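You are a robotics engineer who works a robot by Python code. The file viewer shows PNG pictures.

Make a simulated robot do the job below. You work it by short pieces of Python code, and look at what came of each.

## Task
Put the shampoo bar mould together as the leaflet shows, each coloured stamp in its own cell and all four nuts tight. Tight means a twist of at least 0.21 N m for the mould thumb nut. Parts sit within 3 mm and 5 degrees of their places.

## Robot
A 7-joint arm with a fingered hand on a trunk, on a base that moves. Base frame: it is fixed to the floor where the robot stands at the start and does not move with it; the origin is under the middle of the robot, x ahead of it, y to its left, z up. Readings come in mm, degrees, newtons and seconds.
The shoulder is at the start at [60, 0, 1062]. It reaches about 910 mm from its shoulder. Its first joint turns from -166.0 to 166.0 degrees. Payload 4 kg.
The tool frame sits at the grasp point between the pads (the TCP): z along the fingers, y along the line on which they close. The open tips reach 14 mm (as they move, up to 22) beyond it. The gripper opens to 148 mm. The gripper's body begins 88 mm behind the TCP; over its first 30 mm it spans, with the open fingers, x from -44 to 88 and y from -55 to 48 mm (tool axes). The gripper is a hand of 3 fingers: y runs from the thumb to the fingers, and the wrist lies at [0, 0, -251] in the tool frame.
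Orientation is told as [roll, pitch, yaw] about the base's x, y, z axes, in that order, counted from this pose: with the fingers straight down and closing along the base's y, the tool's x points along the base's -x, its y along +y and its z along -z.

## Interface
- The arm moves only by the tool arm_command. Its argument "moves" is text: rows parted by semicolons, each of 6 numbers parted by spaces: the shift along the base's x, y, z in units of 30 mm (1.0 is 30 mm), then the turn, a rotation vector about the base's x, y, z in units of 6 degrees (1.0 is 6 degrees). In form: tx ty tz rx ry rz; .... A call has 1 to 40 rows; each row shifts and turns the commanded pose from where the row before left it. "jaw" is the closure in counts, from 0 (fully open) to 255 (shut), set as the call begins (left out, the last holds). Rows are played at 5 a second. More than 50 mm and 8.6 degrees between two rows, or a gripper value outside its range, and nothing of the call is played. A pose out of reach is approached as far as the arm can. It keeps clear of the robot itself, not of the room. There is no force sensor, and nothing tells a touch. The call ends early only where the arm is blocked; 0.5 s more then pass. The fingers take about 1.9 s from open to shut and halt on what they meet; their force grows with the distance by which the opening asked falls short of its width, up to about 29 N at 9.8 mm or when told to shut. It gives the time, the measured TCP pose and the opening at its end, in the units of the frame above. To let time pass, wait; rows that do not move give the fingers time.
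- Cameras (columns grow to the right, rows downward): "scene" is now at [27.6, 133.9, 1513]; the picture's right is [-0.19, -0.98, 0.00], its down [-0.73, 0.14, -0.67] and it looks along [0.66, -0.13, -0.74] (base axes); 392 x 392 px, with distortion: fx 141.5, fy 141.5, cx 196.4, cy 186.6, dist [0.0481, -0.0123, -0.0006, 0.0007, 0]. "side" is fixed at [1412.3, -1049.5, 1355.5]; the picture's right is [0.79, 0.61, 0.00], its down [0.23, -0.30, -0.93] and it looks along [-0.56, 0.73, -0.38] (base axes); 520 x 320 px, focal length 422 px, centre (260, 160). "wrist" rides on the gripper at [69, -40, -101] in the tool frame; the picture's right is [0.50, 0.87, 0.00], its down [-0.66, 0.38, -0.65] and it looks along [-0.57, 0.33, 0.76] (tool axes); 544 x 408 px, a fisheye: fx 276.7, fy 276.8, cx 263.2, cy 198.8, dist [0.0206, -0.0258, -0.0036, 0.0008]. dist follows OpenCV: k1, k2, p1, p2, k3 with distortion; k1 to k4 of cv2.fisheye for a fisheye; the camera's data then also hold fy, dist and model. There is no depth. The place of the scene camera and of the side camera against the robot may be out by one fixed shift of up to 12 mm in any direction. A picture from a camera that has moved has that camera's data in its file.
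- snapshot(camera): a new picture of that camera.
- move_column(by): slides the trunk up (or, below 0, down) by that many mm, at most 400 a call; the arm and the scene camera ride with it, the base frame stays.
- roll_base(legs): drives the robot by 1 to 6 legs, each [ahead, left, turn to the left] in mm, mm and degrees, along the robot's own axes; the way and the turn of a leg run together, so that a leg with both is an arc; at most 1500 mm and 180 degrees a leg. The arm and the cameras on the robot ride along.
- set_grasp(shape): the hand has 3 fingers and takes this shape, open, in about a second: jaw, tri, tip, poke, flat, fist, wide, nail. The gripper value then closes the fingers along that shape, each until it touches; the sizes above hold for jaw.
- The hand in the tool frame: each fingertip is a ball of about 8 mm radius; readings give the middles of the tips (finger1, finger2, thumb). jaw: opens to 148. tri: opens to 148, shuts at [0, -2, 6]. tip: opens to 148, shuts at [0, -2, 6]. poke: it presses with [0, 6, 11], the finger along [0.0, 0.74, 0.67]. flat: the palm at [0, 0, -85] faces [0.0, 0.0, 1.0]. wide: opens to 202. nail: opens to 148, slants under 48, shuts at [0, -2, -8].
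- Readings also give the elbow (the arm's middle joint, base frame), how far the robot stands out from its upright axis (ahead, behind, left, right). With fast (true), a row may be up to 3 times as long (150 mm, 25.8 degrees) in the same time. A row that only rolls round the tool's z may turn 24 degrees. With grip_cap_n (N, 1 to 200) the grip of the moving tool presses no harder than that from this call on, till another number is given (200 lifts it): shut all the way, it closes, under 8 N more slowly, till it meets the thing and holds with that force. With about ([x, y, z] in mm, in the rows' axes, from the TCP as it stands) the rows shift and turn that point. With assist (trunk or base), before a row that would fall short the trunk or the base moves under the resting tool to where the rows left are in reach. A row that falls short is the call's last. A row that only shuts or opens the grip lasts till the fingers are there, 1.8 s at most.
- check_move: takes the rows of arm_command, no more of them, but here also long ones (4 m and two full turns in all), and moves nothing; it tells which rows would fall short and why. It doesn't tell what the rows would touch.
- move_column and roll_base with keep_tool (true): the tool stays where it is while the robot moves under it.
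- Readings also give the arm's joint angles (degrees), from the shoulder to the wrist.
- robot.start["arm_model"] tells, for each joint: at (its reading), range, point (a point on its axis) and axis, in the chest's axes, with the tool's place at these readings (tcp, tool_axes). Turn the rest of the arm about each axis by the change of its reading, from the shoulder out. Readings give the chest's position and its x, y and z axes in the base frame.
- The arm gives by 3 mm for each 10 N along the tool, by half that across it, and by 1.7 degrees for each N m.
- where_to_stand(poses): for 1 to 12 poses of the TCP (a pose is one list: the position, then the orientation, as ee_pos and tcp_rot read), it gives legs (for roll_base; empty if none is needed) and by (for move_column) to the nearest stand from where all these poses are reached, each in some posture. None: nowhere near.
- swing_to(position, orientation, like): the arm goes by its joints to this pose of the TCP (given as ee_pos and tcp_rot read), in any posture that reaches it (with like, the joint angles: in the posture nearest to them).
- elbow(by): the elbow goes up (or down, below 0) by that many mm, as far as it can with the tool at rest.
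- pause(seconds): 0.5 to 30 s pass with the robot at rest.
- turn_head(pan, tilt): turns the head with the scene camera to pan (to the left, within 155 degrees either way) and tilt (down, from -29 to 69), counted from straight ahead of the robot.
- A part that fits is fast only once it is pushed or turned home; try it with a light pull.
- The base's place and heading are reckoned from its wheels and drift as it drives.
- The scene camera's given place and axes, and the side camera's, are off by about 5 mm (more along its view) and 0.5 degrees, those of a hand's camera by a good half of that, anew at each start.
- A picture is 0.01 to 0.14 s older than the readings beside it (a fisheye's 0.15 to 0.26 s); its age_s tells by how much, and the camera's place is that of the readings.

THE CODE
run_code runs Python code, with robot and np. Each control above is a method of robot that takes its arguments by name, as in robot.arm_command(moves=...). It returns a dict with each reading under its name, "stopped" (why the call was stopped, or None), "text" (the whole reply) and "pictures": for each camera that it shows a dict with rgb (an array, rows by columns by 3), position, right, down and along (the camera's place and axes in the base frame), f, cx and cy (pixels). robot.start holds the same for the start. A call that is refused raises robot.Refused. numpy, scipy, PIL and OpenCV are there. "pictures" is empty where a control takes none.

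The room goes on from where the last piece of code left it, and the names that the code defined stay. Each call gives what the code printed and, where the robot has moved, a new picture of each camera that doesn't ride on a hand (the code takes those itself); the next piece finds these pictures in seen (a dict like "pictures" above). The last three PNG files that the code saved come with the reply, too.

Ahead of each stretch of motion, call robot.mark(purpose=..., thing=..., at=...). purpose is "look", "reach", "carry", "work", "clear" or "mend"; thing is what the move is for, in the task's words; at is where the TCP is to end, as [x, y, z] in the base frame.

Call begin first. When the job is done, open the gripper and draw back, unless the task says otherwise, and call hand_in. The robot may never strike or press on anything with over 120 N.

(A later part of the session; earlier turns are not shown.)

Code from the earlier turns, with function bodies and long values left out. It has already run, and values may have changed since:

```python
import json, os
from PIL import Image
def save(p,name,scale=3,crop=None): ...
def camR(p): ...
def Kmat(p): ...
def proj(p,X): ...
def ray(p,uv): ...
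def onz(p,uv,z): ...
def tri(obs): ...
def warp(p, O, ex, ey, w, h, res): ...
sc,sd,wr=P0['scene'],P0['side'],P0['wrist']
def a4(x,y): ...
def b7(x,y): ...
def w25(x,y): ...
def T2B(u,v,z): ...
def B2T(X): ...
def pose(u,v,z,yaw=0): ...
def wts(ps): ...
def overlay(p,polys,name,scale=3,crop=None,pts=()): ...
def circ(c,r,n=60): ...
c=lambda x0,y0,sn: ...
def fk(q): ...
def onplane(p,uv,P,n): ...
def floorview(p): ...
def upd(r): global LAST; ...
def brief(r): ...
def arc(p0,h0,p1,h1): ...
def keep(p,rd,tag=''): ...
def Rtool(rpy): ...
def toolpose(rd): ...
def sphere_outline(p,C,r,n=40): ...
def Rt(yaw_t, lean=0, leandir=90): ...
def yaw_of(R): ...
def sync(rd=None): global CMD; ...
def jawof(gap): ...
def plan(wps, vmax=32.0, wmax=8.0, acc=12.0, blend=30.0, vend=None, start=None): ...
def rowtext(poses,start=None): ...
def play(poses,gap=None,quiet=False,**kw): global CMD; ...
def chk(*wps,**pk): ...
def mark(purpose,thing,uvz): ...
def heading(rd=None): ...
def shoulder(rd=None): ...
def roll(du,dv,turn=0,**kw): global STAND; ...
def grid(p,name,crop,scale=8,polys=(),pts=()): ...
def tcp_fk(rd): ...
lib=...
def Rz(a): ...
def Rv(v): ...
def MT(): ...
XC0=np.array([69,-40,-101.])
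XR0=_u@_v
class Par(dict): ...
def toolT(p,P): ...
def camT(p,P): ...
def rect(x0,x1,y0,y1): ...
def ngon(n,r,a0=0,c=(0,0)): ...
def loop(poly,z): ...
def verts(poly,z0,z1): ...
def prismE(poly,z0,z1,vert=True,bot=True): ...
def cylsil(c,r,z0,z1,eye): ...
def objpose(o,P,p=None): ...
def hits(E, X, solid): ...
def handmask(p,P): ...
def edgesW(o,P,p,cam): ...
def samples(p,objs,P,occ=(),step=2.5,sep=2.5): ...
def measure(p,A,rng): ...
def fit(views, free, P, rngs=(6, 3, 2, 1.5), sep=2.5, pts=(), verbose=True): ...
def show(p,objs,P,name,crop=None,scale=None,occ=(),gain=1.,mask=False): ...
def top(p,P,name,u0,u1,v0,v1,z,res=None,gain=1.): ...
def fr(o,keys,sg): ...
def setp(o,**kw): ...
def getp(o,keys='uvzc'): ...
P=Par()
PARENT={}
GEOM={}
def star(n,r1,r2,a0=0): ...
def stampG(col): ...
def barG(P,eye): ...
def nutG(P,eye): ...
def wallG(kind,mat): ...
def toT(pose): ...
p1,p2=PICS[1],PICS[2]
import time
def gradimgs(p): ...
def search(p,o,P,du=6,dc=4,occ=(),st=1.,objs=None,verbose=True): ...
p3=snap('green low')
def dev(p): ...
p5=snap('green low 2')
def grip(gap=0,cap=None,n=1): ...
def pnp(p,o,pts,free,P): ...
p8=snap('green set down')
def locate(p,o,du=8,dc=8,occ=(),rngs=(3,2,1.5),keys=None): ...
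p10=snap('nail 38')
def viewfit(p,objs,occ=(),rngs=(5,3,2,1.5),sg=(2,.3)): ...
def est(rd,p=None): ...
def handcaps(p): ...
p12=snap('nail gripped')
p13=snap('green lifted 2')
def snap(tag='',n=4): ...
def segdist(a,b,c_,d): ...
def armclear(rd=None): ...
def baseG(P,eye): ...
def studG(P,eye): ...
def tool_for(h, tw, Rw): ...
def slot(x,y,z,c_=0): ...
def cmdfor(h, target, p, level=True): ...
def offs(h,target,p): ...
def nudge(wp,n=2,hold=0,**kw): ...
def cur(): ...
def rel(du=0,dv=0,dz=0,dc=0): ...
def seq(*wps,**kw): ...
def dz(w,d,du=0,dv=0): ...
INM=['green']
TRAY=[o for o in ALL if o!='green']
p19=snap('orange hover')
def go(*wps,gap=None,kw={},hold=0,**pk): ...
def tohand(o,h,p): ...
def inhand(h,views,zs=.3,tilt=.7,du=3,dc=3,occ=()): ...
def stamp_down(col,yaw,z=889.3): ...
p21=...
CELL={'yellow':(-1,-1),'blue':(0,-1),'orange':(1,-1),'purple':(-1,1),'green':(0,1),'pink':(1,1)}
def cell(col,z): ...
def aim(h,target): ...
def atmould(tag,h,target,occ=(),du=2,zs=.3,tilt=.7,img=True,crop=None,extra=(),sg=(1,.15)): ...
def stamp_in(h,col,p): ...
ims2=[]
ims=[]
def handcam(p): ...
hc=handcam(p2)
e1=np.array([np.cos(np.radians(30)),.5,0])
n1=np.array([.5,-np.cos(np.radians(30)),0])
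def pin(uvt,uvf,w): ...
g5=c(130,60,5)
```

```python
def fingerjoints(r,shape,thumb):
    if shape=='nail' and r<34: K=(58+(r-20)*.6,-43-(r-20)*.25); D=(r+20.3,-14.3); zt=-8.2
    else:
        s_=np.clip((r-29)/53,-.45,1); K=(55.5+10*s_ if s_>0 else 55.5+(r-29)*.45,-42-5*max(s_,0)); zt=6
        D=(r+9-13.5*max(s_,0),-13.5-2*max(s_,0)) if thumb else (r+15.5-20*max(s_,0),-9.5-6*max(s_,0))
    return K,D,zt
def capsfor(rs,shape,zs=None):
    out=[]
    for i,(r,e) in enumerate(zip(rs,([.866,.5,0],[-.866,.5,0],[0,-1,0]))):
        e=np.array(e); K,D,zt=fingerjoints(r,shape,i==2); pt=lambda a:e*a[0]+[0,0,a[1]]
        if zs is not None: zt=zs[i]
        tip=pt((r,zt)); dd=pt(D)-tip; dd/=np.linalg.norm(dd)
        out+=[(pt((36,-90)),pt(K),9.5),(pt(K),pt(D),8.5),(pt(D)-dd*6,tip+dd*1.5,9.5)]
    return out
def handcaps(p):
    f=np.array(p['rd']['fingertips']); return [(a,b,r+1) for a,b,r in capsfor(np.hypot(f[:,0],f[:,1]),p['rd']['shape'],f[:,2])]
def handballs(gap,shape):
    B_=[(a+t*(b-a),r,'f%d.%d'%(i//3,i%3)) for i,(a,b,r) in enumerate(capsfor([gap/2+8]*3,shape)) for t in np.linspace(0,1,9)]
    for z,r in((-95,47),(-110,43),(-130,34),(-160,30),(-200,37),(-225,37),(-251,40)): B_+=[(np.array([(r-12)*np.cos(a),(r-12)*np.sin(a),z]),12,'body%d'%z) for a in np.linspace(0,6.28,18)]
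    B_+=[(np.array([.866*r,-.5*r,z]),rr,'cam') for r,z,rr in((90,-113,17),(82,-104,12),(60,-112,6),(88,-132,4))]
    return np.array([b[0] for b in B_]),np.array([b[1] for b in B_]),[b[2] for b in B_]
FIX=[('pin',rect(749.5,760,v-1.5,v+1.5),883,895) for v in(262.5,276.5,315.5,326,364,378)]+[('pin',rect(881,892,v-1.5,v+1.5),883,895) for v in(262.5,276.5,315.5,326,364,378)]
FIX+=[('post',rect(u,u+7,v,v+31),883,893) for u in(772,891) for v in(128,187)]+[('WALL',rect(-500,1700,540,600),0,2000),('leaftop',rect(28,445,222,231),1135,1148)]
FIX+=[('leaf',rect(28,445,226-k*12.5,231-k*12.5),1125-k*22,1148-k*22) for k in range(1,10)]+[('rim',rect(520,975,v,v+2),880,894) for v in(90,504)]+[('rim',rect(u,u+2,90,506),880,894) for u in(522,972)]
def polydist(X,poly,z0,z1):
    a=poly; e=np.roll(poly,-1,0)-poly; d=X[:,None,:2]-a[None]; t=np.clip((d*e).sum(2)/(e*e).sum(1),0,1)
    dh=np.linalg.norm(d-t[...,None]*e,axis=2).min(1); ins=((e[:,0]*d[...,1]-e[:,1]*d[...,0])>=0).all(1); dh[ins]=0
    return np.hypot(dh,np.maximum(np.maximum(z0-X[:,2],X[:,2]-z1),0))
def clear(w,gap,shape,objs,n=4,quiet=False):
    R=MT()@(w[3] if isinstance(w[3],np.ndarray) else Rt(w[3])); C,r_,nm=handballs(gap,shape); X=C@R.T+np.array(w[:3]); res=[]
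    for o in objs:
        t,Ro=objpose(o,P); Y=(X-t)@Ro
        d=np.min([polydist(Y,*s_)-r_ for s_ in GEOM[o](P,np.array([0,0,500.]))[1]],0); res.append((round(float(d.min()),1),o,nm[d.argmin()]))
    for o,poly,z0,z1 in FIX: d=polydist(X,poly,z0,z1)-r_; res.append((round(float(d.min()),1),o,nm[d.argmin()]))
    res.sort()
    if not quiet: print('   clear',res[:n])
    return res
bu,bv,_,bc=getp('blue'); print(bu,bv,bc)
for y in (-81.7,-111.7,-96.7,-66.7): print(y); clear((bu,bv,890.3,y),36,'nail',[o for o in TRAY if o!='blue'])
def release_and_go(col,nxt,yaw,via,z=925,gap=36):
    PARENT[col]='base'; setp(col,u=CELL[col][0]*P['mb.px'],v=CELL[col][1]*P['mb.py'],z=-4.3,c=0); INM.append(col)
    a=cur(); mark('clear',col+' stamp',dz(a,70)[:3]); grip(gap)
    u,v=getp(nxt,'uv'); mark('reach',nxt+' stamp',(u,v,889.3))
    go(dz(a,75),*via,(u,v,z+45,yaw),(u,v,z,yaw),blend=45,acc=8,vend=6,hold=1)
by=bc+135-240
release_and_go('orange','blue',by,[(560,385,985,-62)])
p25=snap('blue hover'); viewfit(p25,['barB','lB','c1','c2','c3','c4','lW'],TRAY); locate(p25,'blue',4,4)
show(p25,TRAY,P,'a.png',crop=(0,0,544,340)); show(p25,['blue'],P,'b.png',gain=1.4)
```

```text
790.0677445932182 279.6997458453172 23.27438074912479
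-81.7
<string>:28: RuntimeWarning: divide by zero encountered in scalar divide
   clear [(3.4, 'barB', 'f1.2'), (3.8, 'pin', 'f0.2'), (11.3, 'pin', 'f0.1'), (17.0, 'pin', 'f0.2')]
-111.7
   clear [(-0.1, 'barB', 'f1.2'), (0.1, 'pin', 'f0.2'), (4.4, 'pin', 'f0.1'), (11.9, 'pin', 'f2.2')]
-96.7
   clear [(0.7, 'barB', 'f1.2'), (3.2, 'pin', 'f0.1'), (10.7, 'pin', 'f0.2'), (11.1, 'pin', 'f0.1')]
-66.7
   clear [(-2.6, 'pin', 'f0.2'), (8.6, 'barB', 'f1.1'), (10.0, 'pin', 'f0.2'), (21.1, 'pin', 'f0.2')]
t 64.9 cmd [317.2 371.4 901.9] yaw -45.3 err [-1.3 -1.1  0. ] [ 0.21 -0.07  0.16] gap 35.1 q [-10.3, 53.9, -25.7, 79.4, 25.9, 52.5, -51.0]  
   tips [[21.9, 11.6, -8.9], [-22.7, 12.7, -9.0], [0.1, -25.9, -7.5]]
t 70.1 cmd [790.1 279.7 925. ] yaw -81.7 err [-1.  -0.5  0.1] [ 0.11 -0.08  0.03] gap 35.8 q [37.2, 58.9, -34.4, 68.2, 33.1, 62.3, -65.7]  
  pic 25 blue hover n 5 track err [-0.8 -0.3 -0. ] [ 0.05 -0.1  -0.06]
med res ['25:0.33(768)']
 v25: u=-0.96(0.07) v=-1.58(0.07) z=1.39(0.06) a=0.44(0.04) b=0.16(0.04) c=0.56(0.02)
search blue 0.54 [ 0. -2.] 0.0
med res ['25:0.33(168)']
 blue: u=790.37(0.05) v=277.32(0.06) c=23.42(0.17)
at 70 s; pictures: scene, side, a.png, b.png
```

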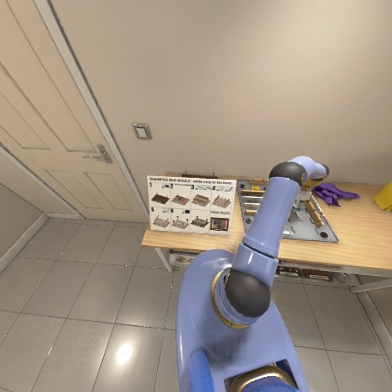

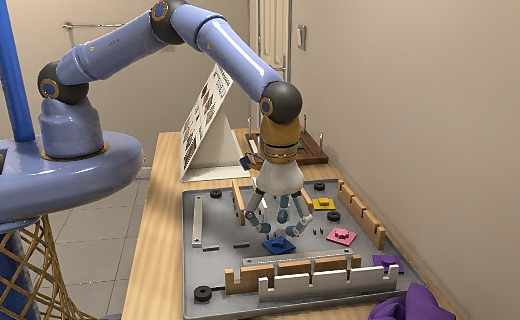

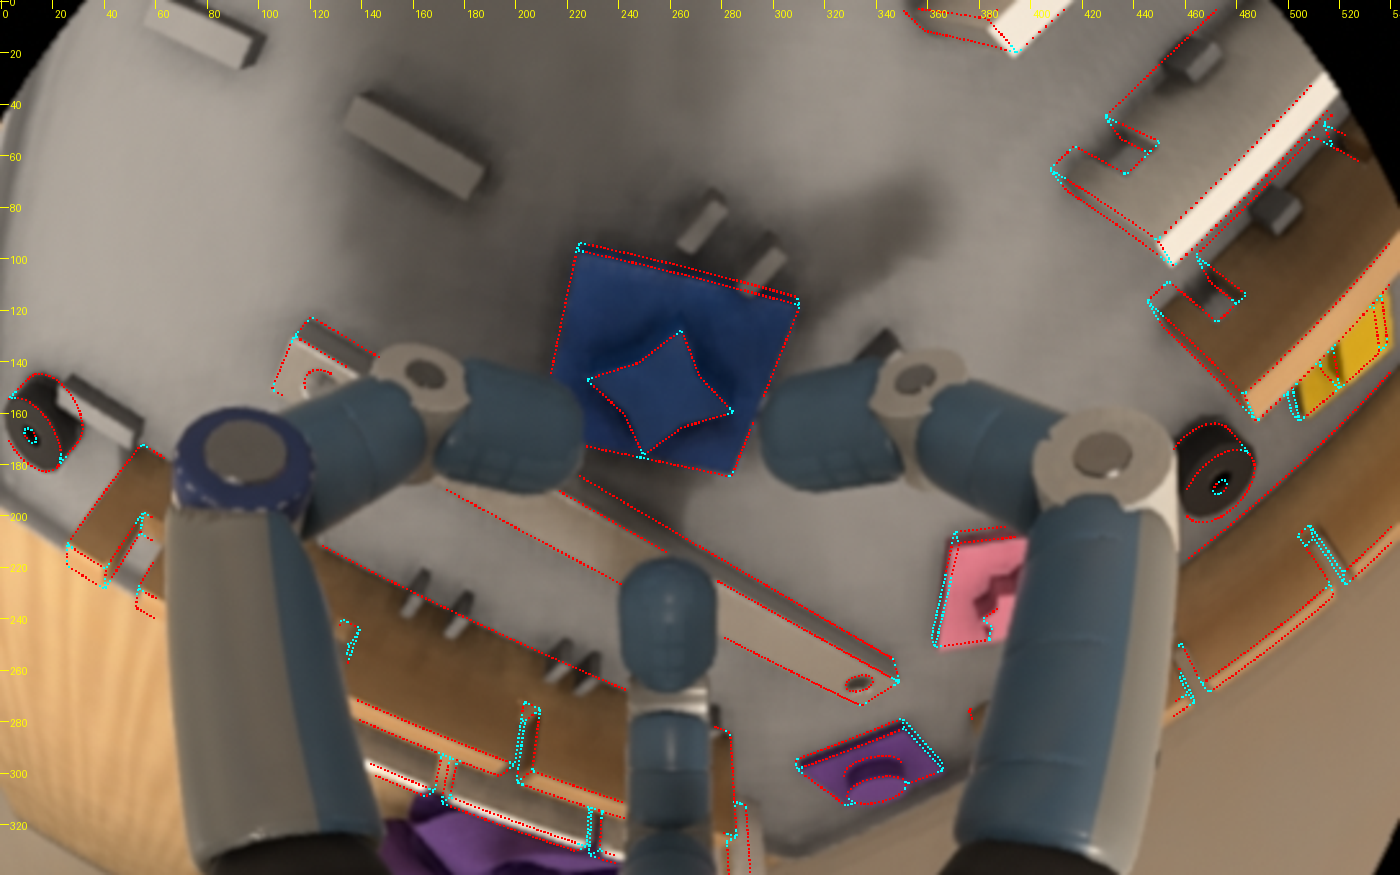

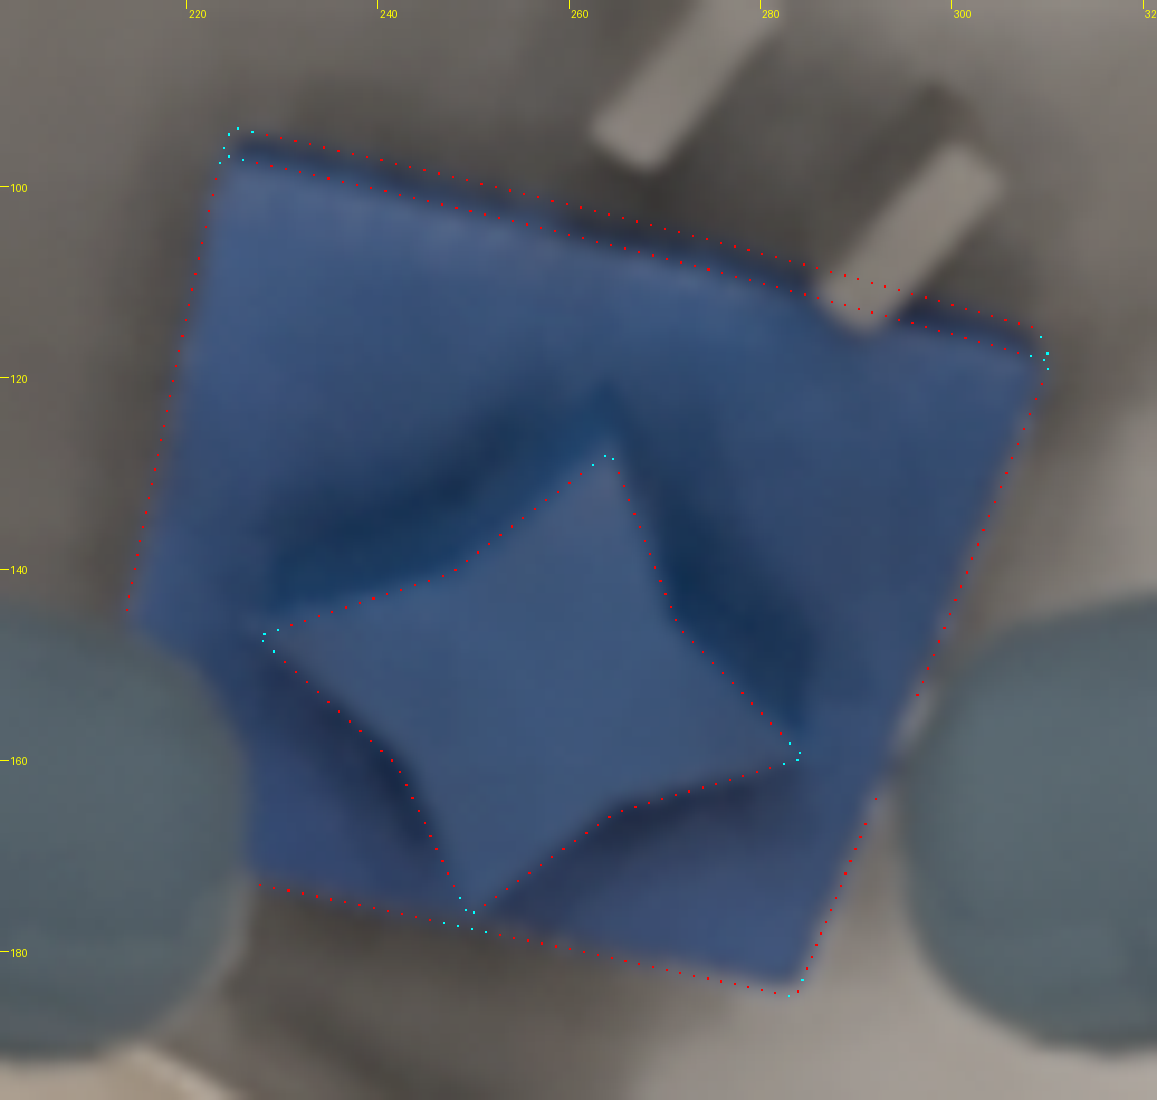

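```python
for col in('orange',): PARENT[col+'0']='tray'; GEOM[col+'0']=GEOM[col]
setp('orange0',u=822.8,v=157.6,c=49.05)
search(p25,'pink',P,5,5,occ=TRAY); search(p25,'purple',P,4,4,occ=TRAY)
TV=[(p1,TRAY+['orange0','green0']),(p2,TRAY+['orange0','green0']),(p3,TRAY+['orange0']),(p5,TRAY+['orange0']),(p8,TRAY+['orange0']),(p10,TRAY+['orange0']),(p12,TRAY+['orange0']),(p19,TRAY+['orange0']),(p25,TRAY)]
def bundle(TV,extra={},loose=(),rngs=(2.5,1.5,1.2),objs=None,vs=(.7,.12),verbose=True,sx=2.):
    free={}; objs=objs or list(dict.fromkeys(o for _,l in TV for o in l))
    for o in objs:
        if o=='studs': continue
        free.update(fr(o,'uv' if o.startswith('nut') else 'uvc',3))
    prior0={}
    for q,_ in TV:
        n='v%d'%q['id']; k=3 if q['id'] in loose else 1
        free.update(fr(n,'uvz',vs[0]*k)); free.update(fr(n,'abc',vs[1]*k)); prior0.update({n+'.'+x:0. for x in 'uvzabc'})
    free.update(fr('X','abc',.4)); free.update(fr('X','xy',sx)); free.update(extra)
    return fit([(q,l,[]) for q,l in TV],free,P,rngs=rngs,prior0=prior0,verbose=verbose)
src=lib[lib.index('def fit('):lib.index('def show(')].replace('pts=(),verbose=True)','pts=(),verbose=True,prior0={})').replace('x0=np.array([P[k] for k in names]);','x0=np.array([prior0.get(k,P[k]) for k in names]);')
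src=src.replace("if it%2==0: J=np.stack([(res(x+1e-3*np.eye(len(x))[i])-r)/1e-3 for i in range(len(x))],1)","if it==0 or (it==2 and len(x)<20): J=jac(x)")
src=src.replace("def res(x,split=False):","def res(x,split=False,only=None):").replace("for p,allo,A,M,n,w in data:\n                cam","for di,(p,allo,A,M,n,w) in enumerate(data):\n                if only is not None and di not in only: out.append(None); continue\n                cam")
src=src.replace("        W=np.concatenate","""        def jac(x):
            r0=res(x,True); cols=[]
            for i,k in enumerate(names):
                o=k.split('.')[0]; only=None
                if o[0]=='v' and o[1:].isdigit(): only=[di for di,d in enumerate(data) if d[0]['id']==int(o[1:])]
                y=x.copy(); y[i]+=1e-3; r1=res(y,True,only); cols.append(np.concatenate([np.zeros(len(a)) if b is None else (b-a)/1e-3 for a,b in zip(r0,r1)]))
            return np.stack(cols,1)
        W=np.concatenate""")
exec(src)
DIM={**fr('st','wte',.5),**fr('bar','l w t hs hr',1),**fr('nut','rt',1),**fr('cross','l h sd so sw sn',1),**fr('long','l h sd so si sw sn',1),**fr('wall','wood white',.5),'tray.z':3,'tray.a':1e-6}
t0=time.time(); Pbak=Par(P)
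bundle(TV,{**DIM,**fr('s1','uv',4),**fr('s1','c',.4),'blue.r':1,'blue.ri':1,'pink.r':1,'pink.ri':1,'purple.r':1,'yellow.r':1},loose=(1,2,3,5,8,10,12,19)); print(time.time()-t0)
show(p25,TRAY,P,'a.png',crop=(0,0,544,340))
```

```text
search pink 0.67 [0. 0.] 5.0
search purple 0.64 [0. 1.] 0.0
med res ['1:0.21(677)', '2:0.15(1414)', '3:0.16(1234)', '5:0.14(1204)', '8:0.13(1319)', '10:0.15(1358)', '12:0.18(1136)', '19:0.18(824)', '25:0.17(1203)']
 yellow: u=639.44(0.83) v=417.96(0.79) c=-8.19(0.81)
 purple: u=884.85(0.91) v=465.31(0.83) c=-14.79(0.67)
 blue: u=791.34(0.62) v=277.60(0.63) c=23.73(0.23)
 pink: u=780.99(0.77) v=413.71(0.69) c=47.76(0.50)
 barA: u=659.84(0.76) v=123.52(0.71) c=-2.68(0.17)
 barB: u=840.24(0.64) v=306.79(0.68) c=89.89(0.18)
 nut1: u=549.01(0.76) v=170.82(0.88)
 nut2: u=554.67(0.99) v=433.75(1.16)
 nut3: u=706.44(0.79) v=422.29(0.73)
 nut4: u=916.20(0.80) v=124.80(0.82)
 c1: u=618.49(0.66) v=216.39(0.74) c=0.56(0.18)
 c2: u=618.00(0.65) v=265.59(0.73) c=0.52(0.18)
 c3: u=617.92(0.67) v=314.89(0.74) c=0.82(0.19)
 c4: u=617.04(0.72) v=363.83(0.76) c=0.71(0.20)
 lA: u=717.69(0.89) v=471.20(0.73) c=0.95(0.24)
 lB: u=909.27(0.66) v=280.76(0.79) c=90.72(0.18)
 lW: u=942.91(0.74) v=332.77(0.87) c=88.89(0.22)
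 orange0: u=823.83(0.70) v=157.23(0.67) c=49.17(0.19)
 green0: u=728.55(0.67) v=175.95(0.64) c=0.22(0.35)
 v1: u=-0.17(1.91) v=-0.14(1.88) z=0.90(0.96) a=-0.25(0.14) b=-0.48(0.14) c=-0.08(0.26)
 v2: u=-0.02(0.62) v=-0.53(0.58) z=-0.89(0.51) a=-0.19(0.09) b=-0.11(0.09) c=-0.25(0.09)
 v3: u=0.48(0.61) v=3.47(0.58) z=5.85(0.51) a=0.94(0.09) b=-0.47(0.09) c=-0.16(0.09)
 v5: u=-0.34(0.58) v=1.91(0.57) z=-1.36(0.51) a=-0.03(0.09) b=-0.07(0.09) c=-0.16(0.09)
 v8: u=-1.21(0.61) v=1.67(0.58) z=-0.36(0.51) a=-0.04(0.09) b=-0.09(0.09) c=-0.21(0.09)
 v10: u=-0.53(0.59) v=-0.14(0.56) z=-2.01(0.51) a=-0.05(0.09) b=-0.14(0.09) c=-0.25(0.09)
 v12: u=0.11(0.59) v=-0.32(0.56) z=-1.00(0.51) a=-0.17(0.09) b=0.16(0.09) c=-0.25(0.09)
 v19: u=-0.11(0.63) v=0.99(0.60) z=-0.63(0.51) a=-0.14(0.09) b=0.13(0.09) c=-0.13(0.09)
 v25: u=-0.25(0.54) v=-0.82(0.54) z=0.02(0.51) a=0.07(0.09) b=0.04(0.09) c=0.19(0.09)
 X: a=-0.17(0.09) b=0.19(0.14) c=-0.10(0.15) x=0.99(0.78) y=1.07(0.79)
 st: w=48.91(0.09) t=4.97(0.05) e=9.46(0.06)
 bar: l=211.68(0.37) w=17.83(0.04) t=9.85(0.06) hs=188.17(0.34) hr=4.91(0.03)
 nut: r=14.39(0.05) t=13.35(0.09)
 cross: l=157.03(0.30) h=42.46(0.12) sd=20.99(0.13) so=65.11(0.14) sw=10.60(0.12) sn=6.64(0.14)
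 long: l=234.73(0.42) h=44.70(0.09) sd=22.93(0.12) so=97.73(0.19) si=31.80(0.11) sw=11.35(0.10) sn=6.86(0.19)
 wall: wood=10.48(0.05) white=6.99(0.06)
 tray: z=881.73(0.58) a=0.00(0.00)
 s1: u=-2.75(2.40) v=2.30(2.16) c=-0.19(0.26)
 blue: r=16.78(0.36) ri=9.06(0.16)
 pink: r=15.39(0.65) ri=11.98(0.52)
 purple: r=12.45(0.22)
 yellow: r=15.68(0.32)
21.90277600288391
at 70 s; pictures: a.png
```

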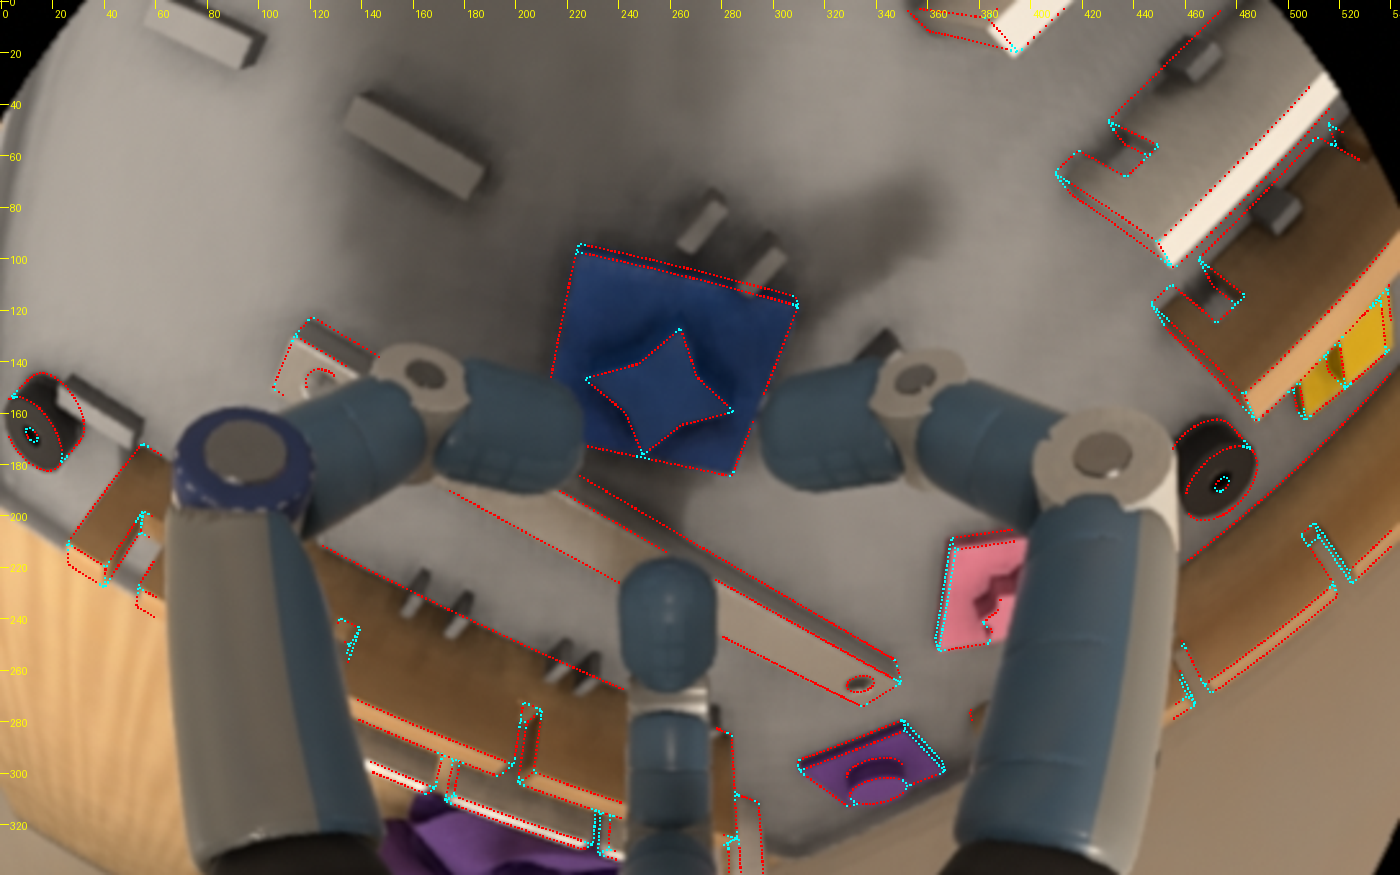

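```python
setp('st',w=49.1,t=4.7,e=9.7)
def stamp_down(col,yaw,z=889.3):
    u,v=getp(col,'uv')+0; a=np.radians(yaw+115); u0,v0=u,v; u-=1.2*np.cos(a); v-=1.2*np.sin(a)+.3
    go((u,v,905,yaw),(u,v,z,yaw),vmax=14,acc=8,vend=3.5,blend=8)
    p=snap(col+' down',n=1); Q=Par(P); search(p,col,Q,10,4,st=1.); d=np.array([Q[col+'.u']-u0,Q[col+'.v']-v0])
    return p,np.linalg.norm(d)
def stamp_grip(col,h):
    r=grip(0,5,n=3); p=snap(col+' gripped'); tohand(col,h,p); setp(h,z=-7.2); inhand(h,[p],zs=.3,tilt=.3,du=4,dc=4)
    show(p,[h],P,'a.png',gain=1.4); return p,r
by=P['blue.c']+135-240
p26,d=stamp_down('blue',by)
if d<3.5: p27,r=stamp_grip('blue','hb')
```

```text
t 71.5 cmd [790.3 276.6 889.3] yaw -81.3 err [0.3 0.7 0.9] [ 0.11 -0.08  0.07] gap 35.8 q [38.2, 61.8, -32.7, 68.7, 33.8, 58.6, -67.0]  
  pic 26 blue down n 2 track err [0.6 0.4 0.9] [ 0.09 -0.1   0.05]
search blue 0.54 [1. 3.] -1.0
t 72.7 cmd [790.3 276.6 889.3] yaw -81.3 err [0.5 0.6 0.4] [ 0.13 -0.18  0.07] gap 25.4 q [38.2, 61.8, -32.7, 68.7, 33.8, 58.5, -67.0]  
   tips [[15.5, 8.4, -8.8], [-18.4, 10.7, -7.4], [-0.3, -21.9, -8.2]]
  pic 27 blue gripped n 5 track err [ 0.9 -0.1  0.3] [ 0.06 -0.15  0.  ]
search hb 0.53 [1.5 0. ] 0.0
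med res ['27:0.27(150)']
 hb: u=-0.66(0.10) v=1.47(0.14) c=105.47(0.18) z=-6.94(0.20) a=0.31(0.22) b=0.18(0.21)
at 73 s; pictures: scene, side, a.png
```

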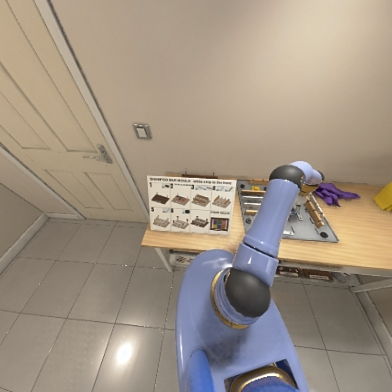

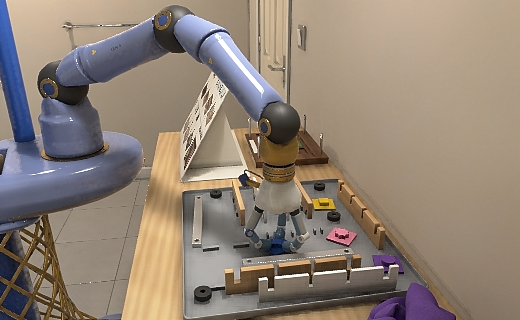

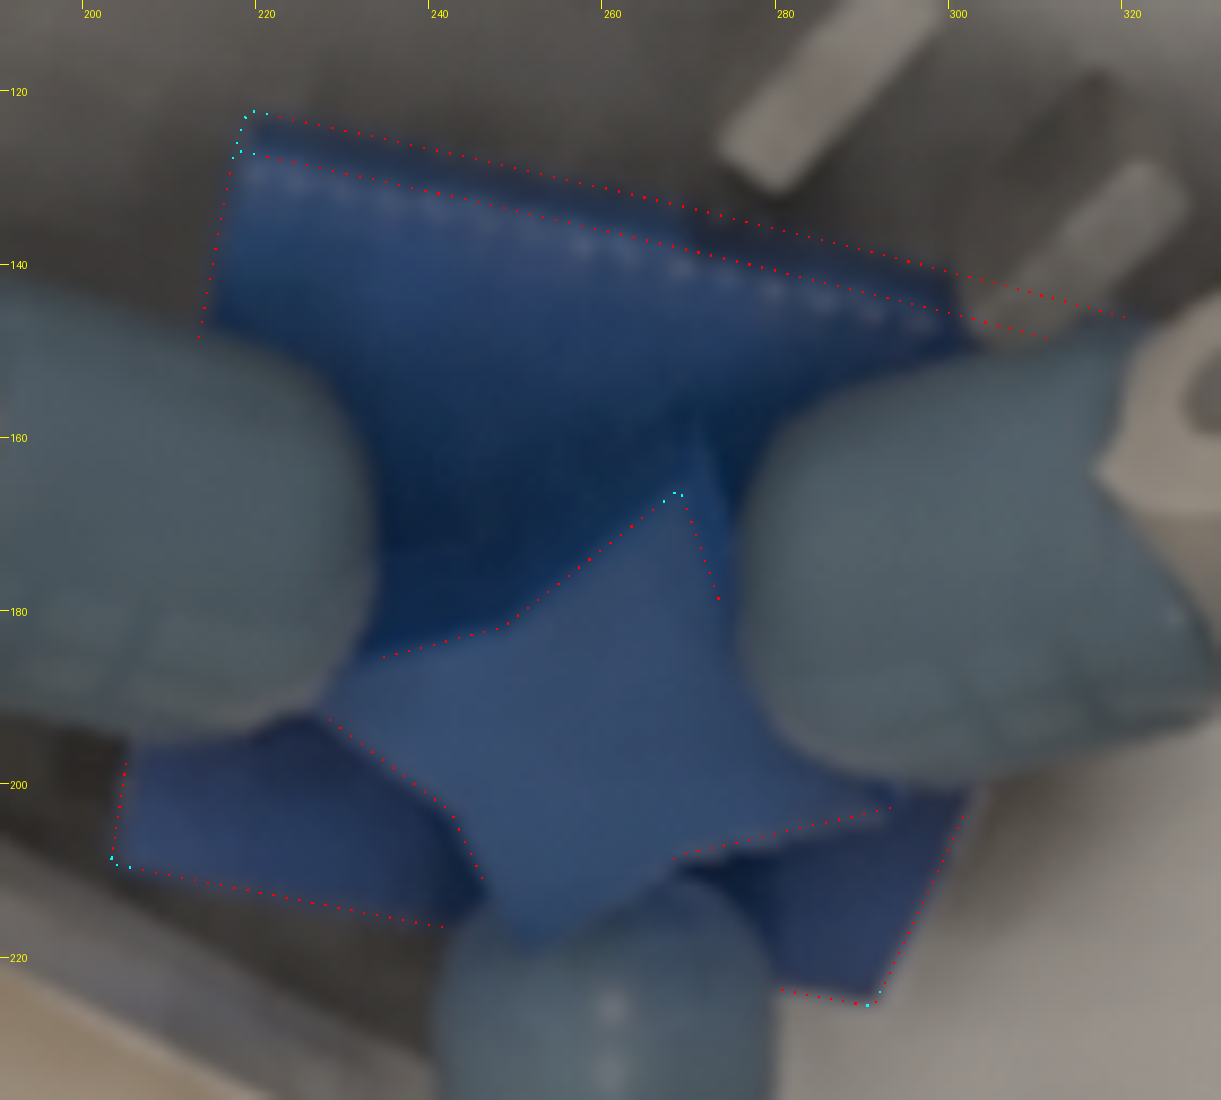

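```python
TRAY.remove('blue')
def stamp_carry(col,h,via,hz=5.):
    tg=aim(h,cell(col,hz)); print(np.round(tg[:3],1),round(yaw_of(tg[3]),1)); clear(dz(tg,-hz-4),36,'nail',['studs']+INM)
    mark('carry',col+' stamp',dz(tg,-hz-4)[:3]); a=cur()
    r=go(dz(a,60),*via,dz(tg,80-hz),tg,blend=45,acc=7,vend=4.5,hold=1); armclear(); print(r['fingertips'])
    return atmould(col+' hover',h,cell(col,0))
p28,d,e=stamp_carry('blue','hb',[(720,320,985,-87),(520,390,990,-98)])
```

```text
[252.5 372.3 911. ] -106.0
   clear [(4.0, 'orange', 'f1.1'), (9.2, 'green', 'f0.2'), (43.2, 'studs', 'cam'), (101.4, 'leaftop', 'body-251')]
t 78.8 cmd [252.5 372.3 911. ] yaw -106.0 err [-0.5 -1.2  0.6] [-0.1   0.03  0.16] gap 23.9 q [-22.0, 58.8, -38.0, 73.9, 37.6, 59.7, 10.6]  
   elbow [ 247.   78. 1302.] axis distance to leaflet top: upper 216 fore 77 hand 145
[[14.7, 7.3, -8.9], [-18.4, 10.7, -7.4], [-0.8, -21.0, -7.6]]
  pic 28 blue hover n 5 track err [-0.2 -0.6  1.1] [-0.07  0.04  0.12]
med res ['28:0.15(1028)']
 v28: u=-2.36(0.04) v=0.64(0.03) z=-0.96(0.04) a=-0.14(0.03) b=0.24(0.02) c=-0.20(0.02)
search hb 0.54 [0.5 0.5] -1.125
med res ['28:0.18(104)']
 hb: u=-1.67(0.16) v=1.23(0.18) c=105.11(0.24) z=-6.91(0.25) a=-1.21(0.27) b=0.53(0.30)
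   offset [-2.51  1.04  5.13] rot [ 0.64  1.29 -0.45]
at 79 s; pictures: scene, side, a.png, b.png
```

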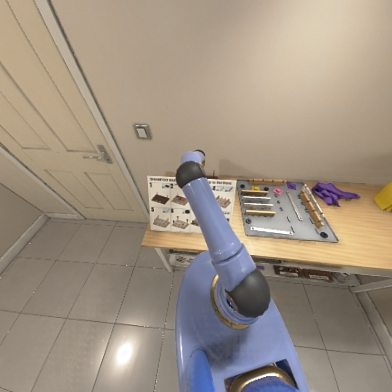

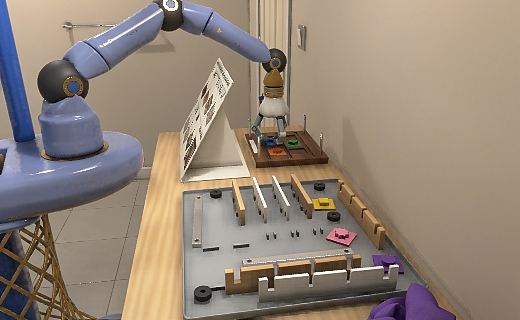

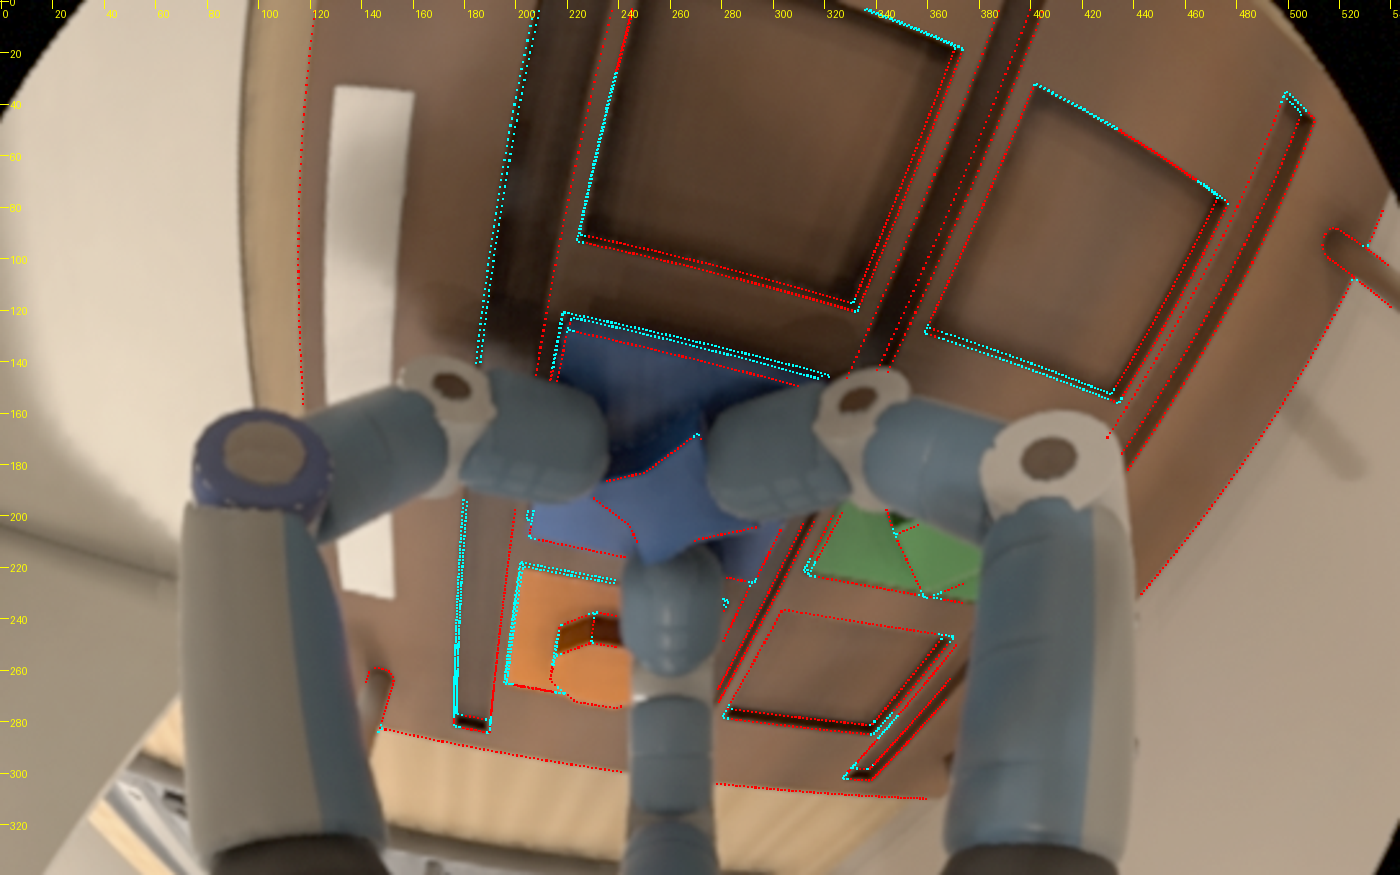

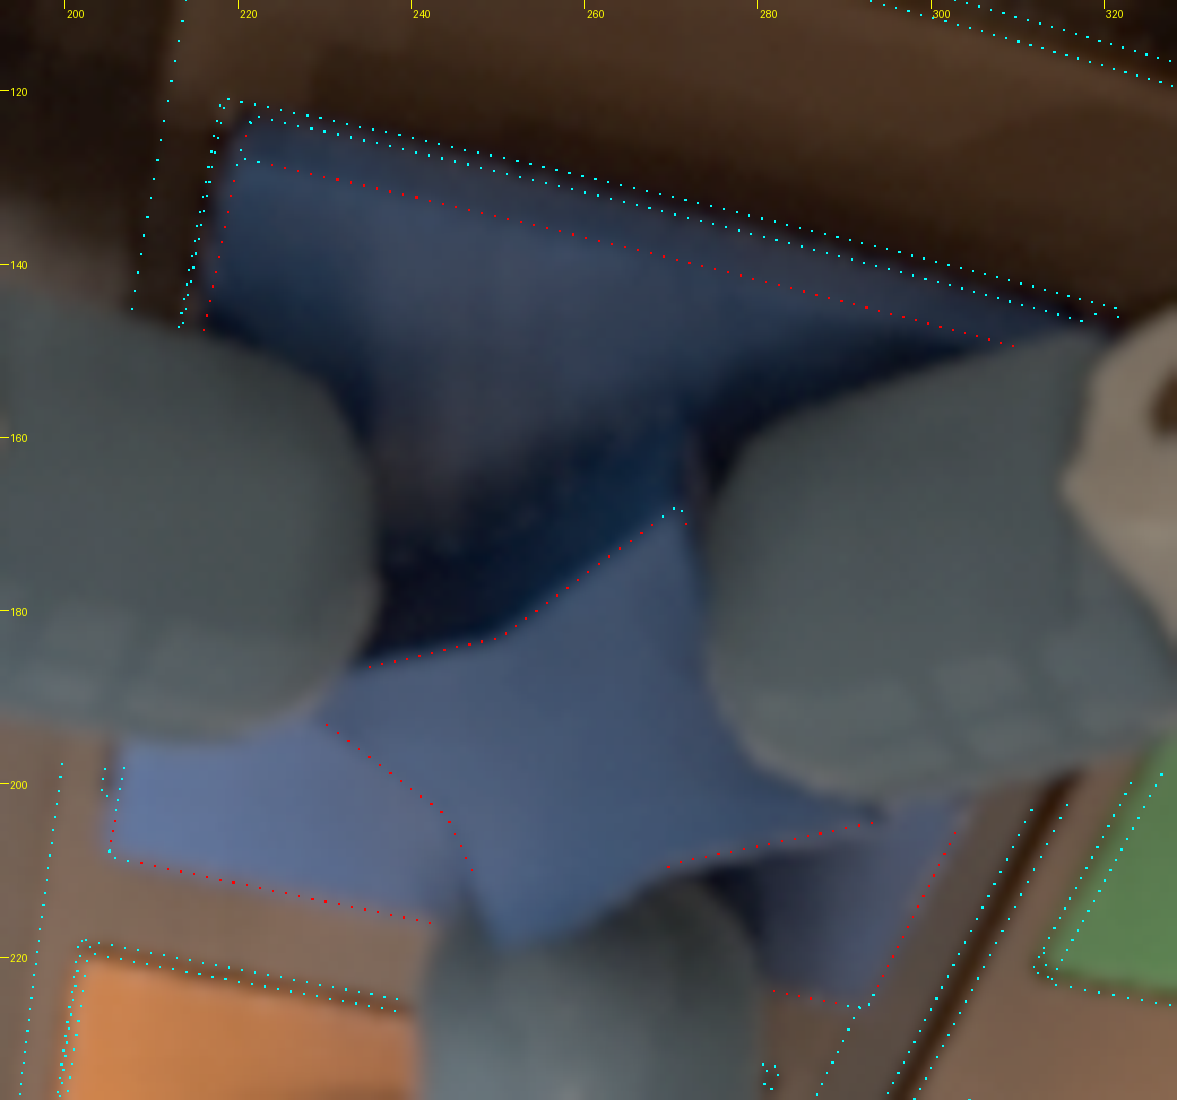

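```python
def stamp_place(col,h,p):
    nudge(cmdfor(h,cell(col,2.),p),2,hold=1)
    p,d,e=atmould(col+' hover 2',h,cell(col,0),du=0,zs=.15,tilt=.3)
    if np.hypot(*d[:2])<1.6: return stamp_in(h,col,p)
    return p,d,e
def stamp_in(h,col,p):
    a=cmdfor(h,cell(col,1.),p); r=seq(a,dz(a,-2),dz(a,-4),dz(a,-5.8),dz(a,-5.8)); print(r['fingertips'])
    return atmould(col+' in',h,cell(col,0),du=0,zs=.4)
p30,d,e=stamp_place('blue','hb',p28)
```

```text
t 79.5 cmd [255.1 371.3 907.9] yaw -105.5 err [ 0.5 -0.   0. ] [0.12 0.07 0.11] gap 23.9 q [-21.8, 59.0, -37.7, 74.3, 37.6, 59.1, 9.8]  
  pic 29 blue hover 2 n 5 track err [-0.1 -0.2  0.2] [-0.02 -0.02  0.15]
med res ['29:0.29(729)']
 v29: u=-1.29(0.11) v=0.93(0.04) z=-0.28(0.07) a=0.24(0.04) b=0.60(0.03) c=-0.00(0.03)
med res ['29:0.18(119)']
 hb: u=-1.55(0.13) v=1.19(0.11) c=104.86(0.24) z=-6.86(0.14) a=-1.32(0.19) b=0.41(0.26)
   offset [1.03 0.64 1.84] rot [ 0.96  1.73 -0.02]
t 80.6 cmd [254.  370.6 901.3] yaw -105.5 err [-1.3 -0.3  2.8] [0.05 0.19 0.2 ] gap 25.4 q [-21.6, 59.3, -37.3, 74.2, 37.9, 58.8, 9.7]  
[[14.4, 8.1, -10.2], [-18.4, 10.7, -7.4], [0.5, -21.0, -8.8]]
  pic 30 blue in n 5 track err [-0.7 -0.2  3.1] [0.02 0.26 0.21]
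med res ['30:0.17(984)']
 v30: u=-2.32(0.09) v=1.46(0.03) z=-0.53(0.04) a=-0.20(0.03) b=0.20(0.03) c=-0.17(0.02)
med res ['30:0.19(91)']
 hb: u=-1.90(0.19) v=2.40(0.23) c=104.32(0.25) z=-6.93(0.32) a=-1.45(0.28) b=-0.24(0.29)
   offset [-0.33  0.5  -2.25] rot [-0.04  1.92 -0.65]
at 81 s; pictures: scene, side, a.png, b.png
```

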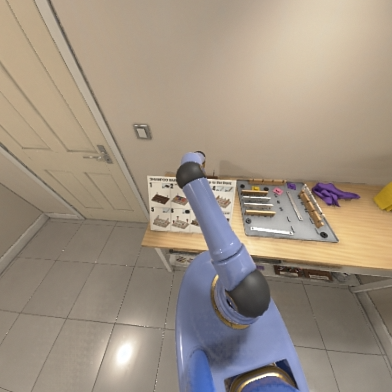

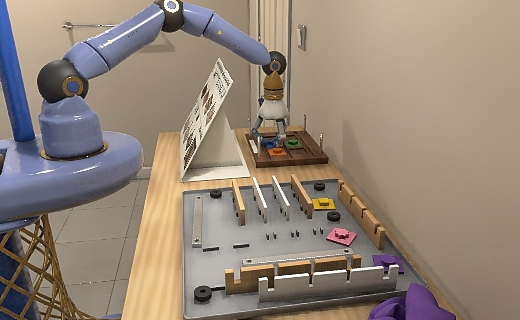

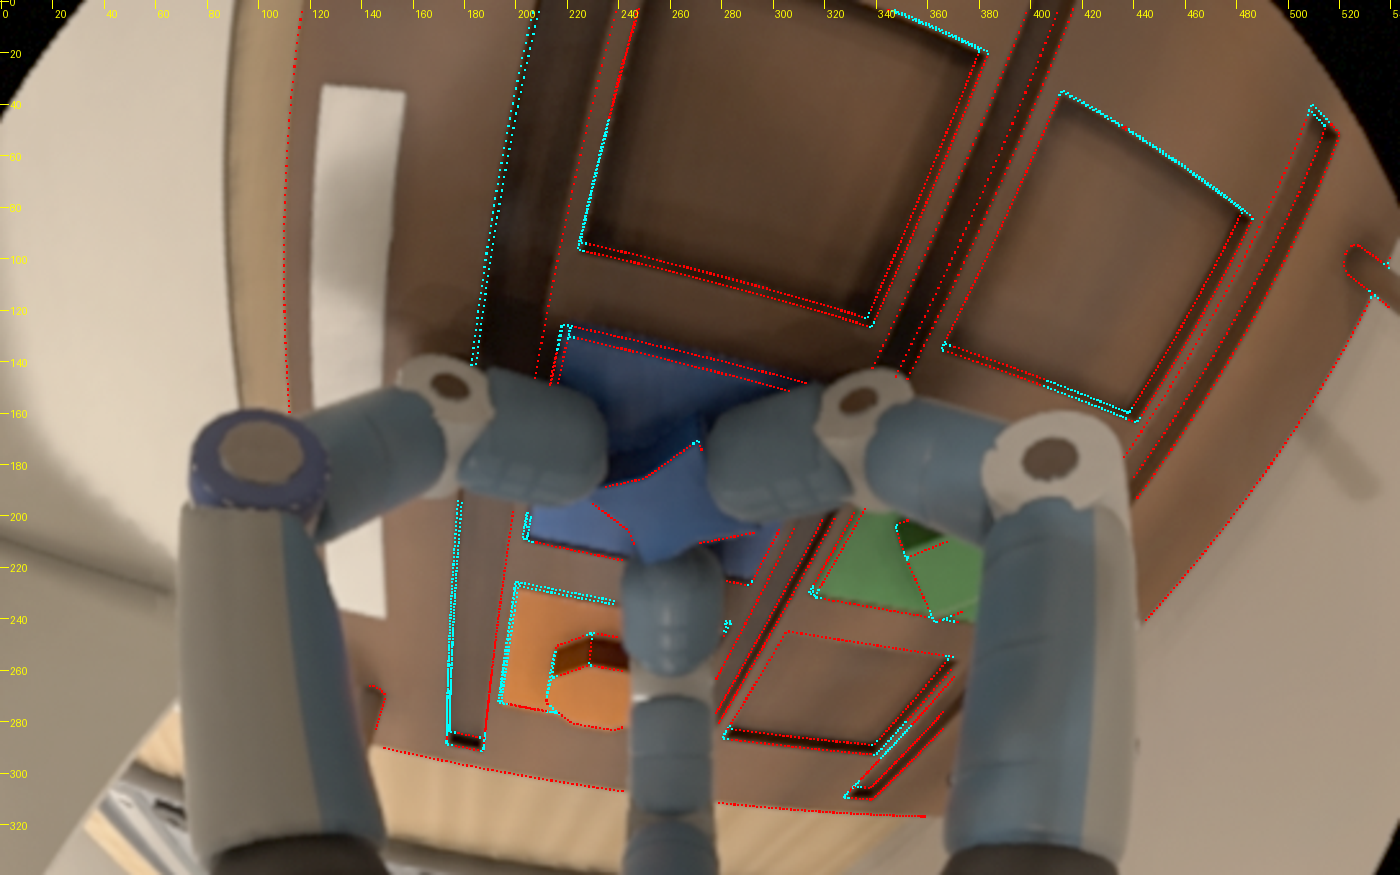

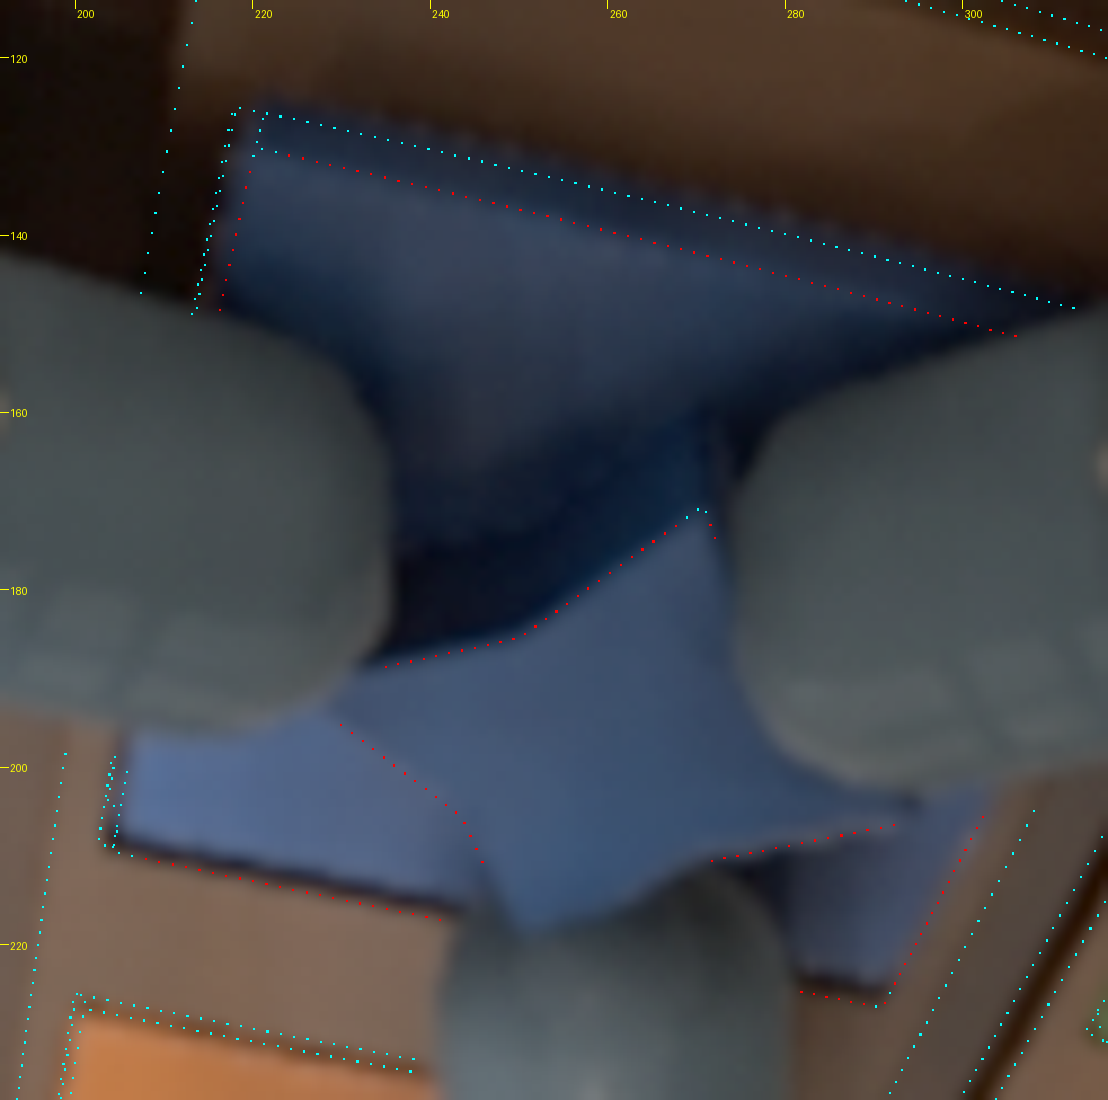

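```python
a=cur(); mark('work','blue stamp',dz(a,.5,1.3,0)[:3])
r=seq(dz(a,1.5,.7,0),dz(a,1.8,1.5,0),dz(a,.6,1.5,0),dz(a,.3,1.3,0),dz(a,.3,1.3,0)); print(r['fingertips'])
p31,d,e=atmould('blue in 2','hb',cell('blue',0),du=1,zs=.4,tilt=1.5)
```

```text
t 81.7 cmd [255.3 370.6 901.6] yaw -105.5 err [-0.5 -0.6  1.4] [-0.1   0.03  0.1 ] gap 25.1 q [-21.6, 59.3, -37.4, 74.6, 37.7, 58.5, 9.6]  
[[15.2, 8.1, -8.9], [-17.7, 10.9, -8.8], [0.5, -21.0, -8.8]]
  pic 31 blue in 2 n 5 track err [ 0.5 -0.2  1.1] [-0.06  0.01  0.12]
med res ['31:0.17(977)']
 v31: u=-2.54(0.10) v=0.74(0.02) z=-0.32(0.04) a=-0.16(0.02) b=0.48(0.03) c=-0.20(0.02)
search hb 0.54 [-1.  -0.5] 0.75
med res ['31:0.14(88)']
 hb: u=-2.16(0.19) v=1.29(0.25) c=105.73(0.27) z=-6.76(0.30) a=-1.11(0.34) b=2.08(0.41)
   offset [ 0.98  0.39 -3.56] rot [2.08 0.99 0.64]
at 82 s; pictures: scene, side, a.png, b.png
```

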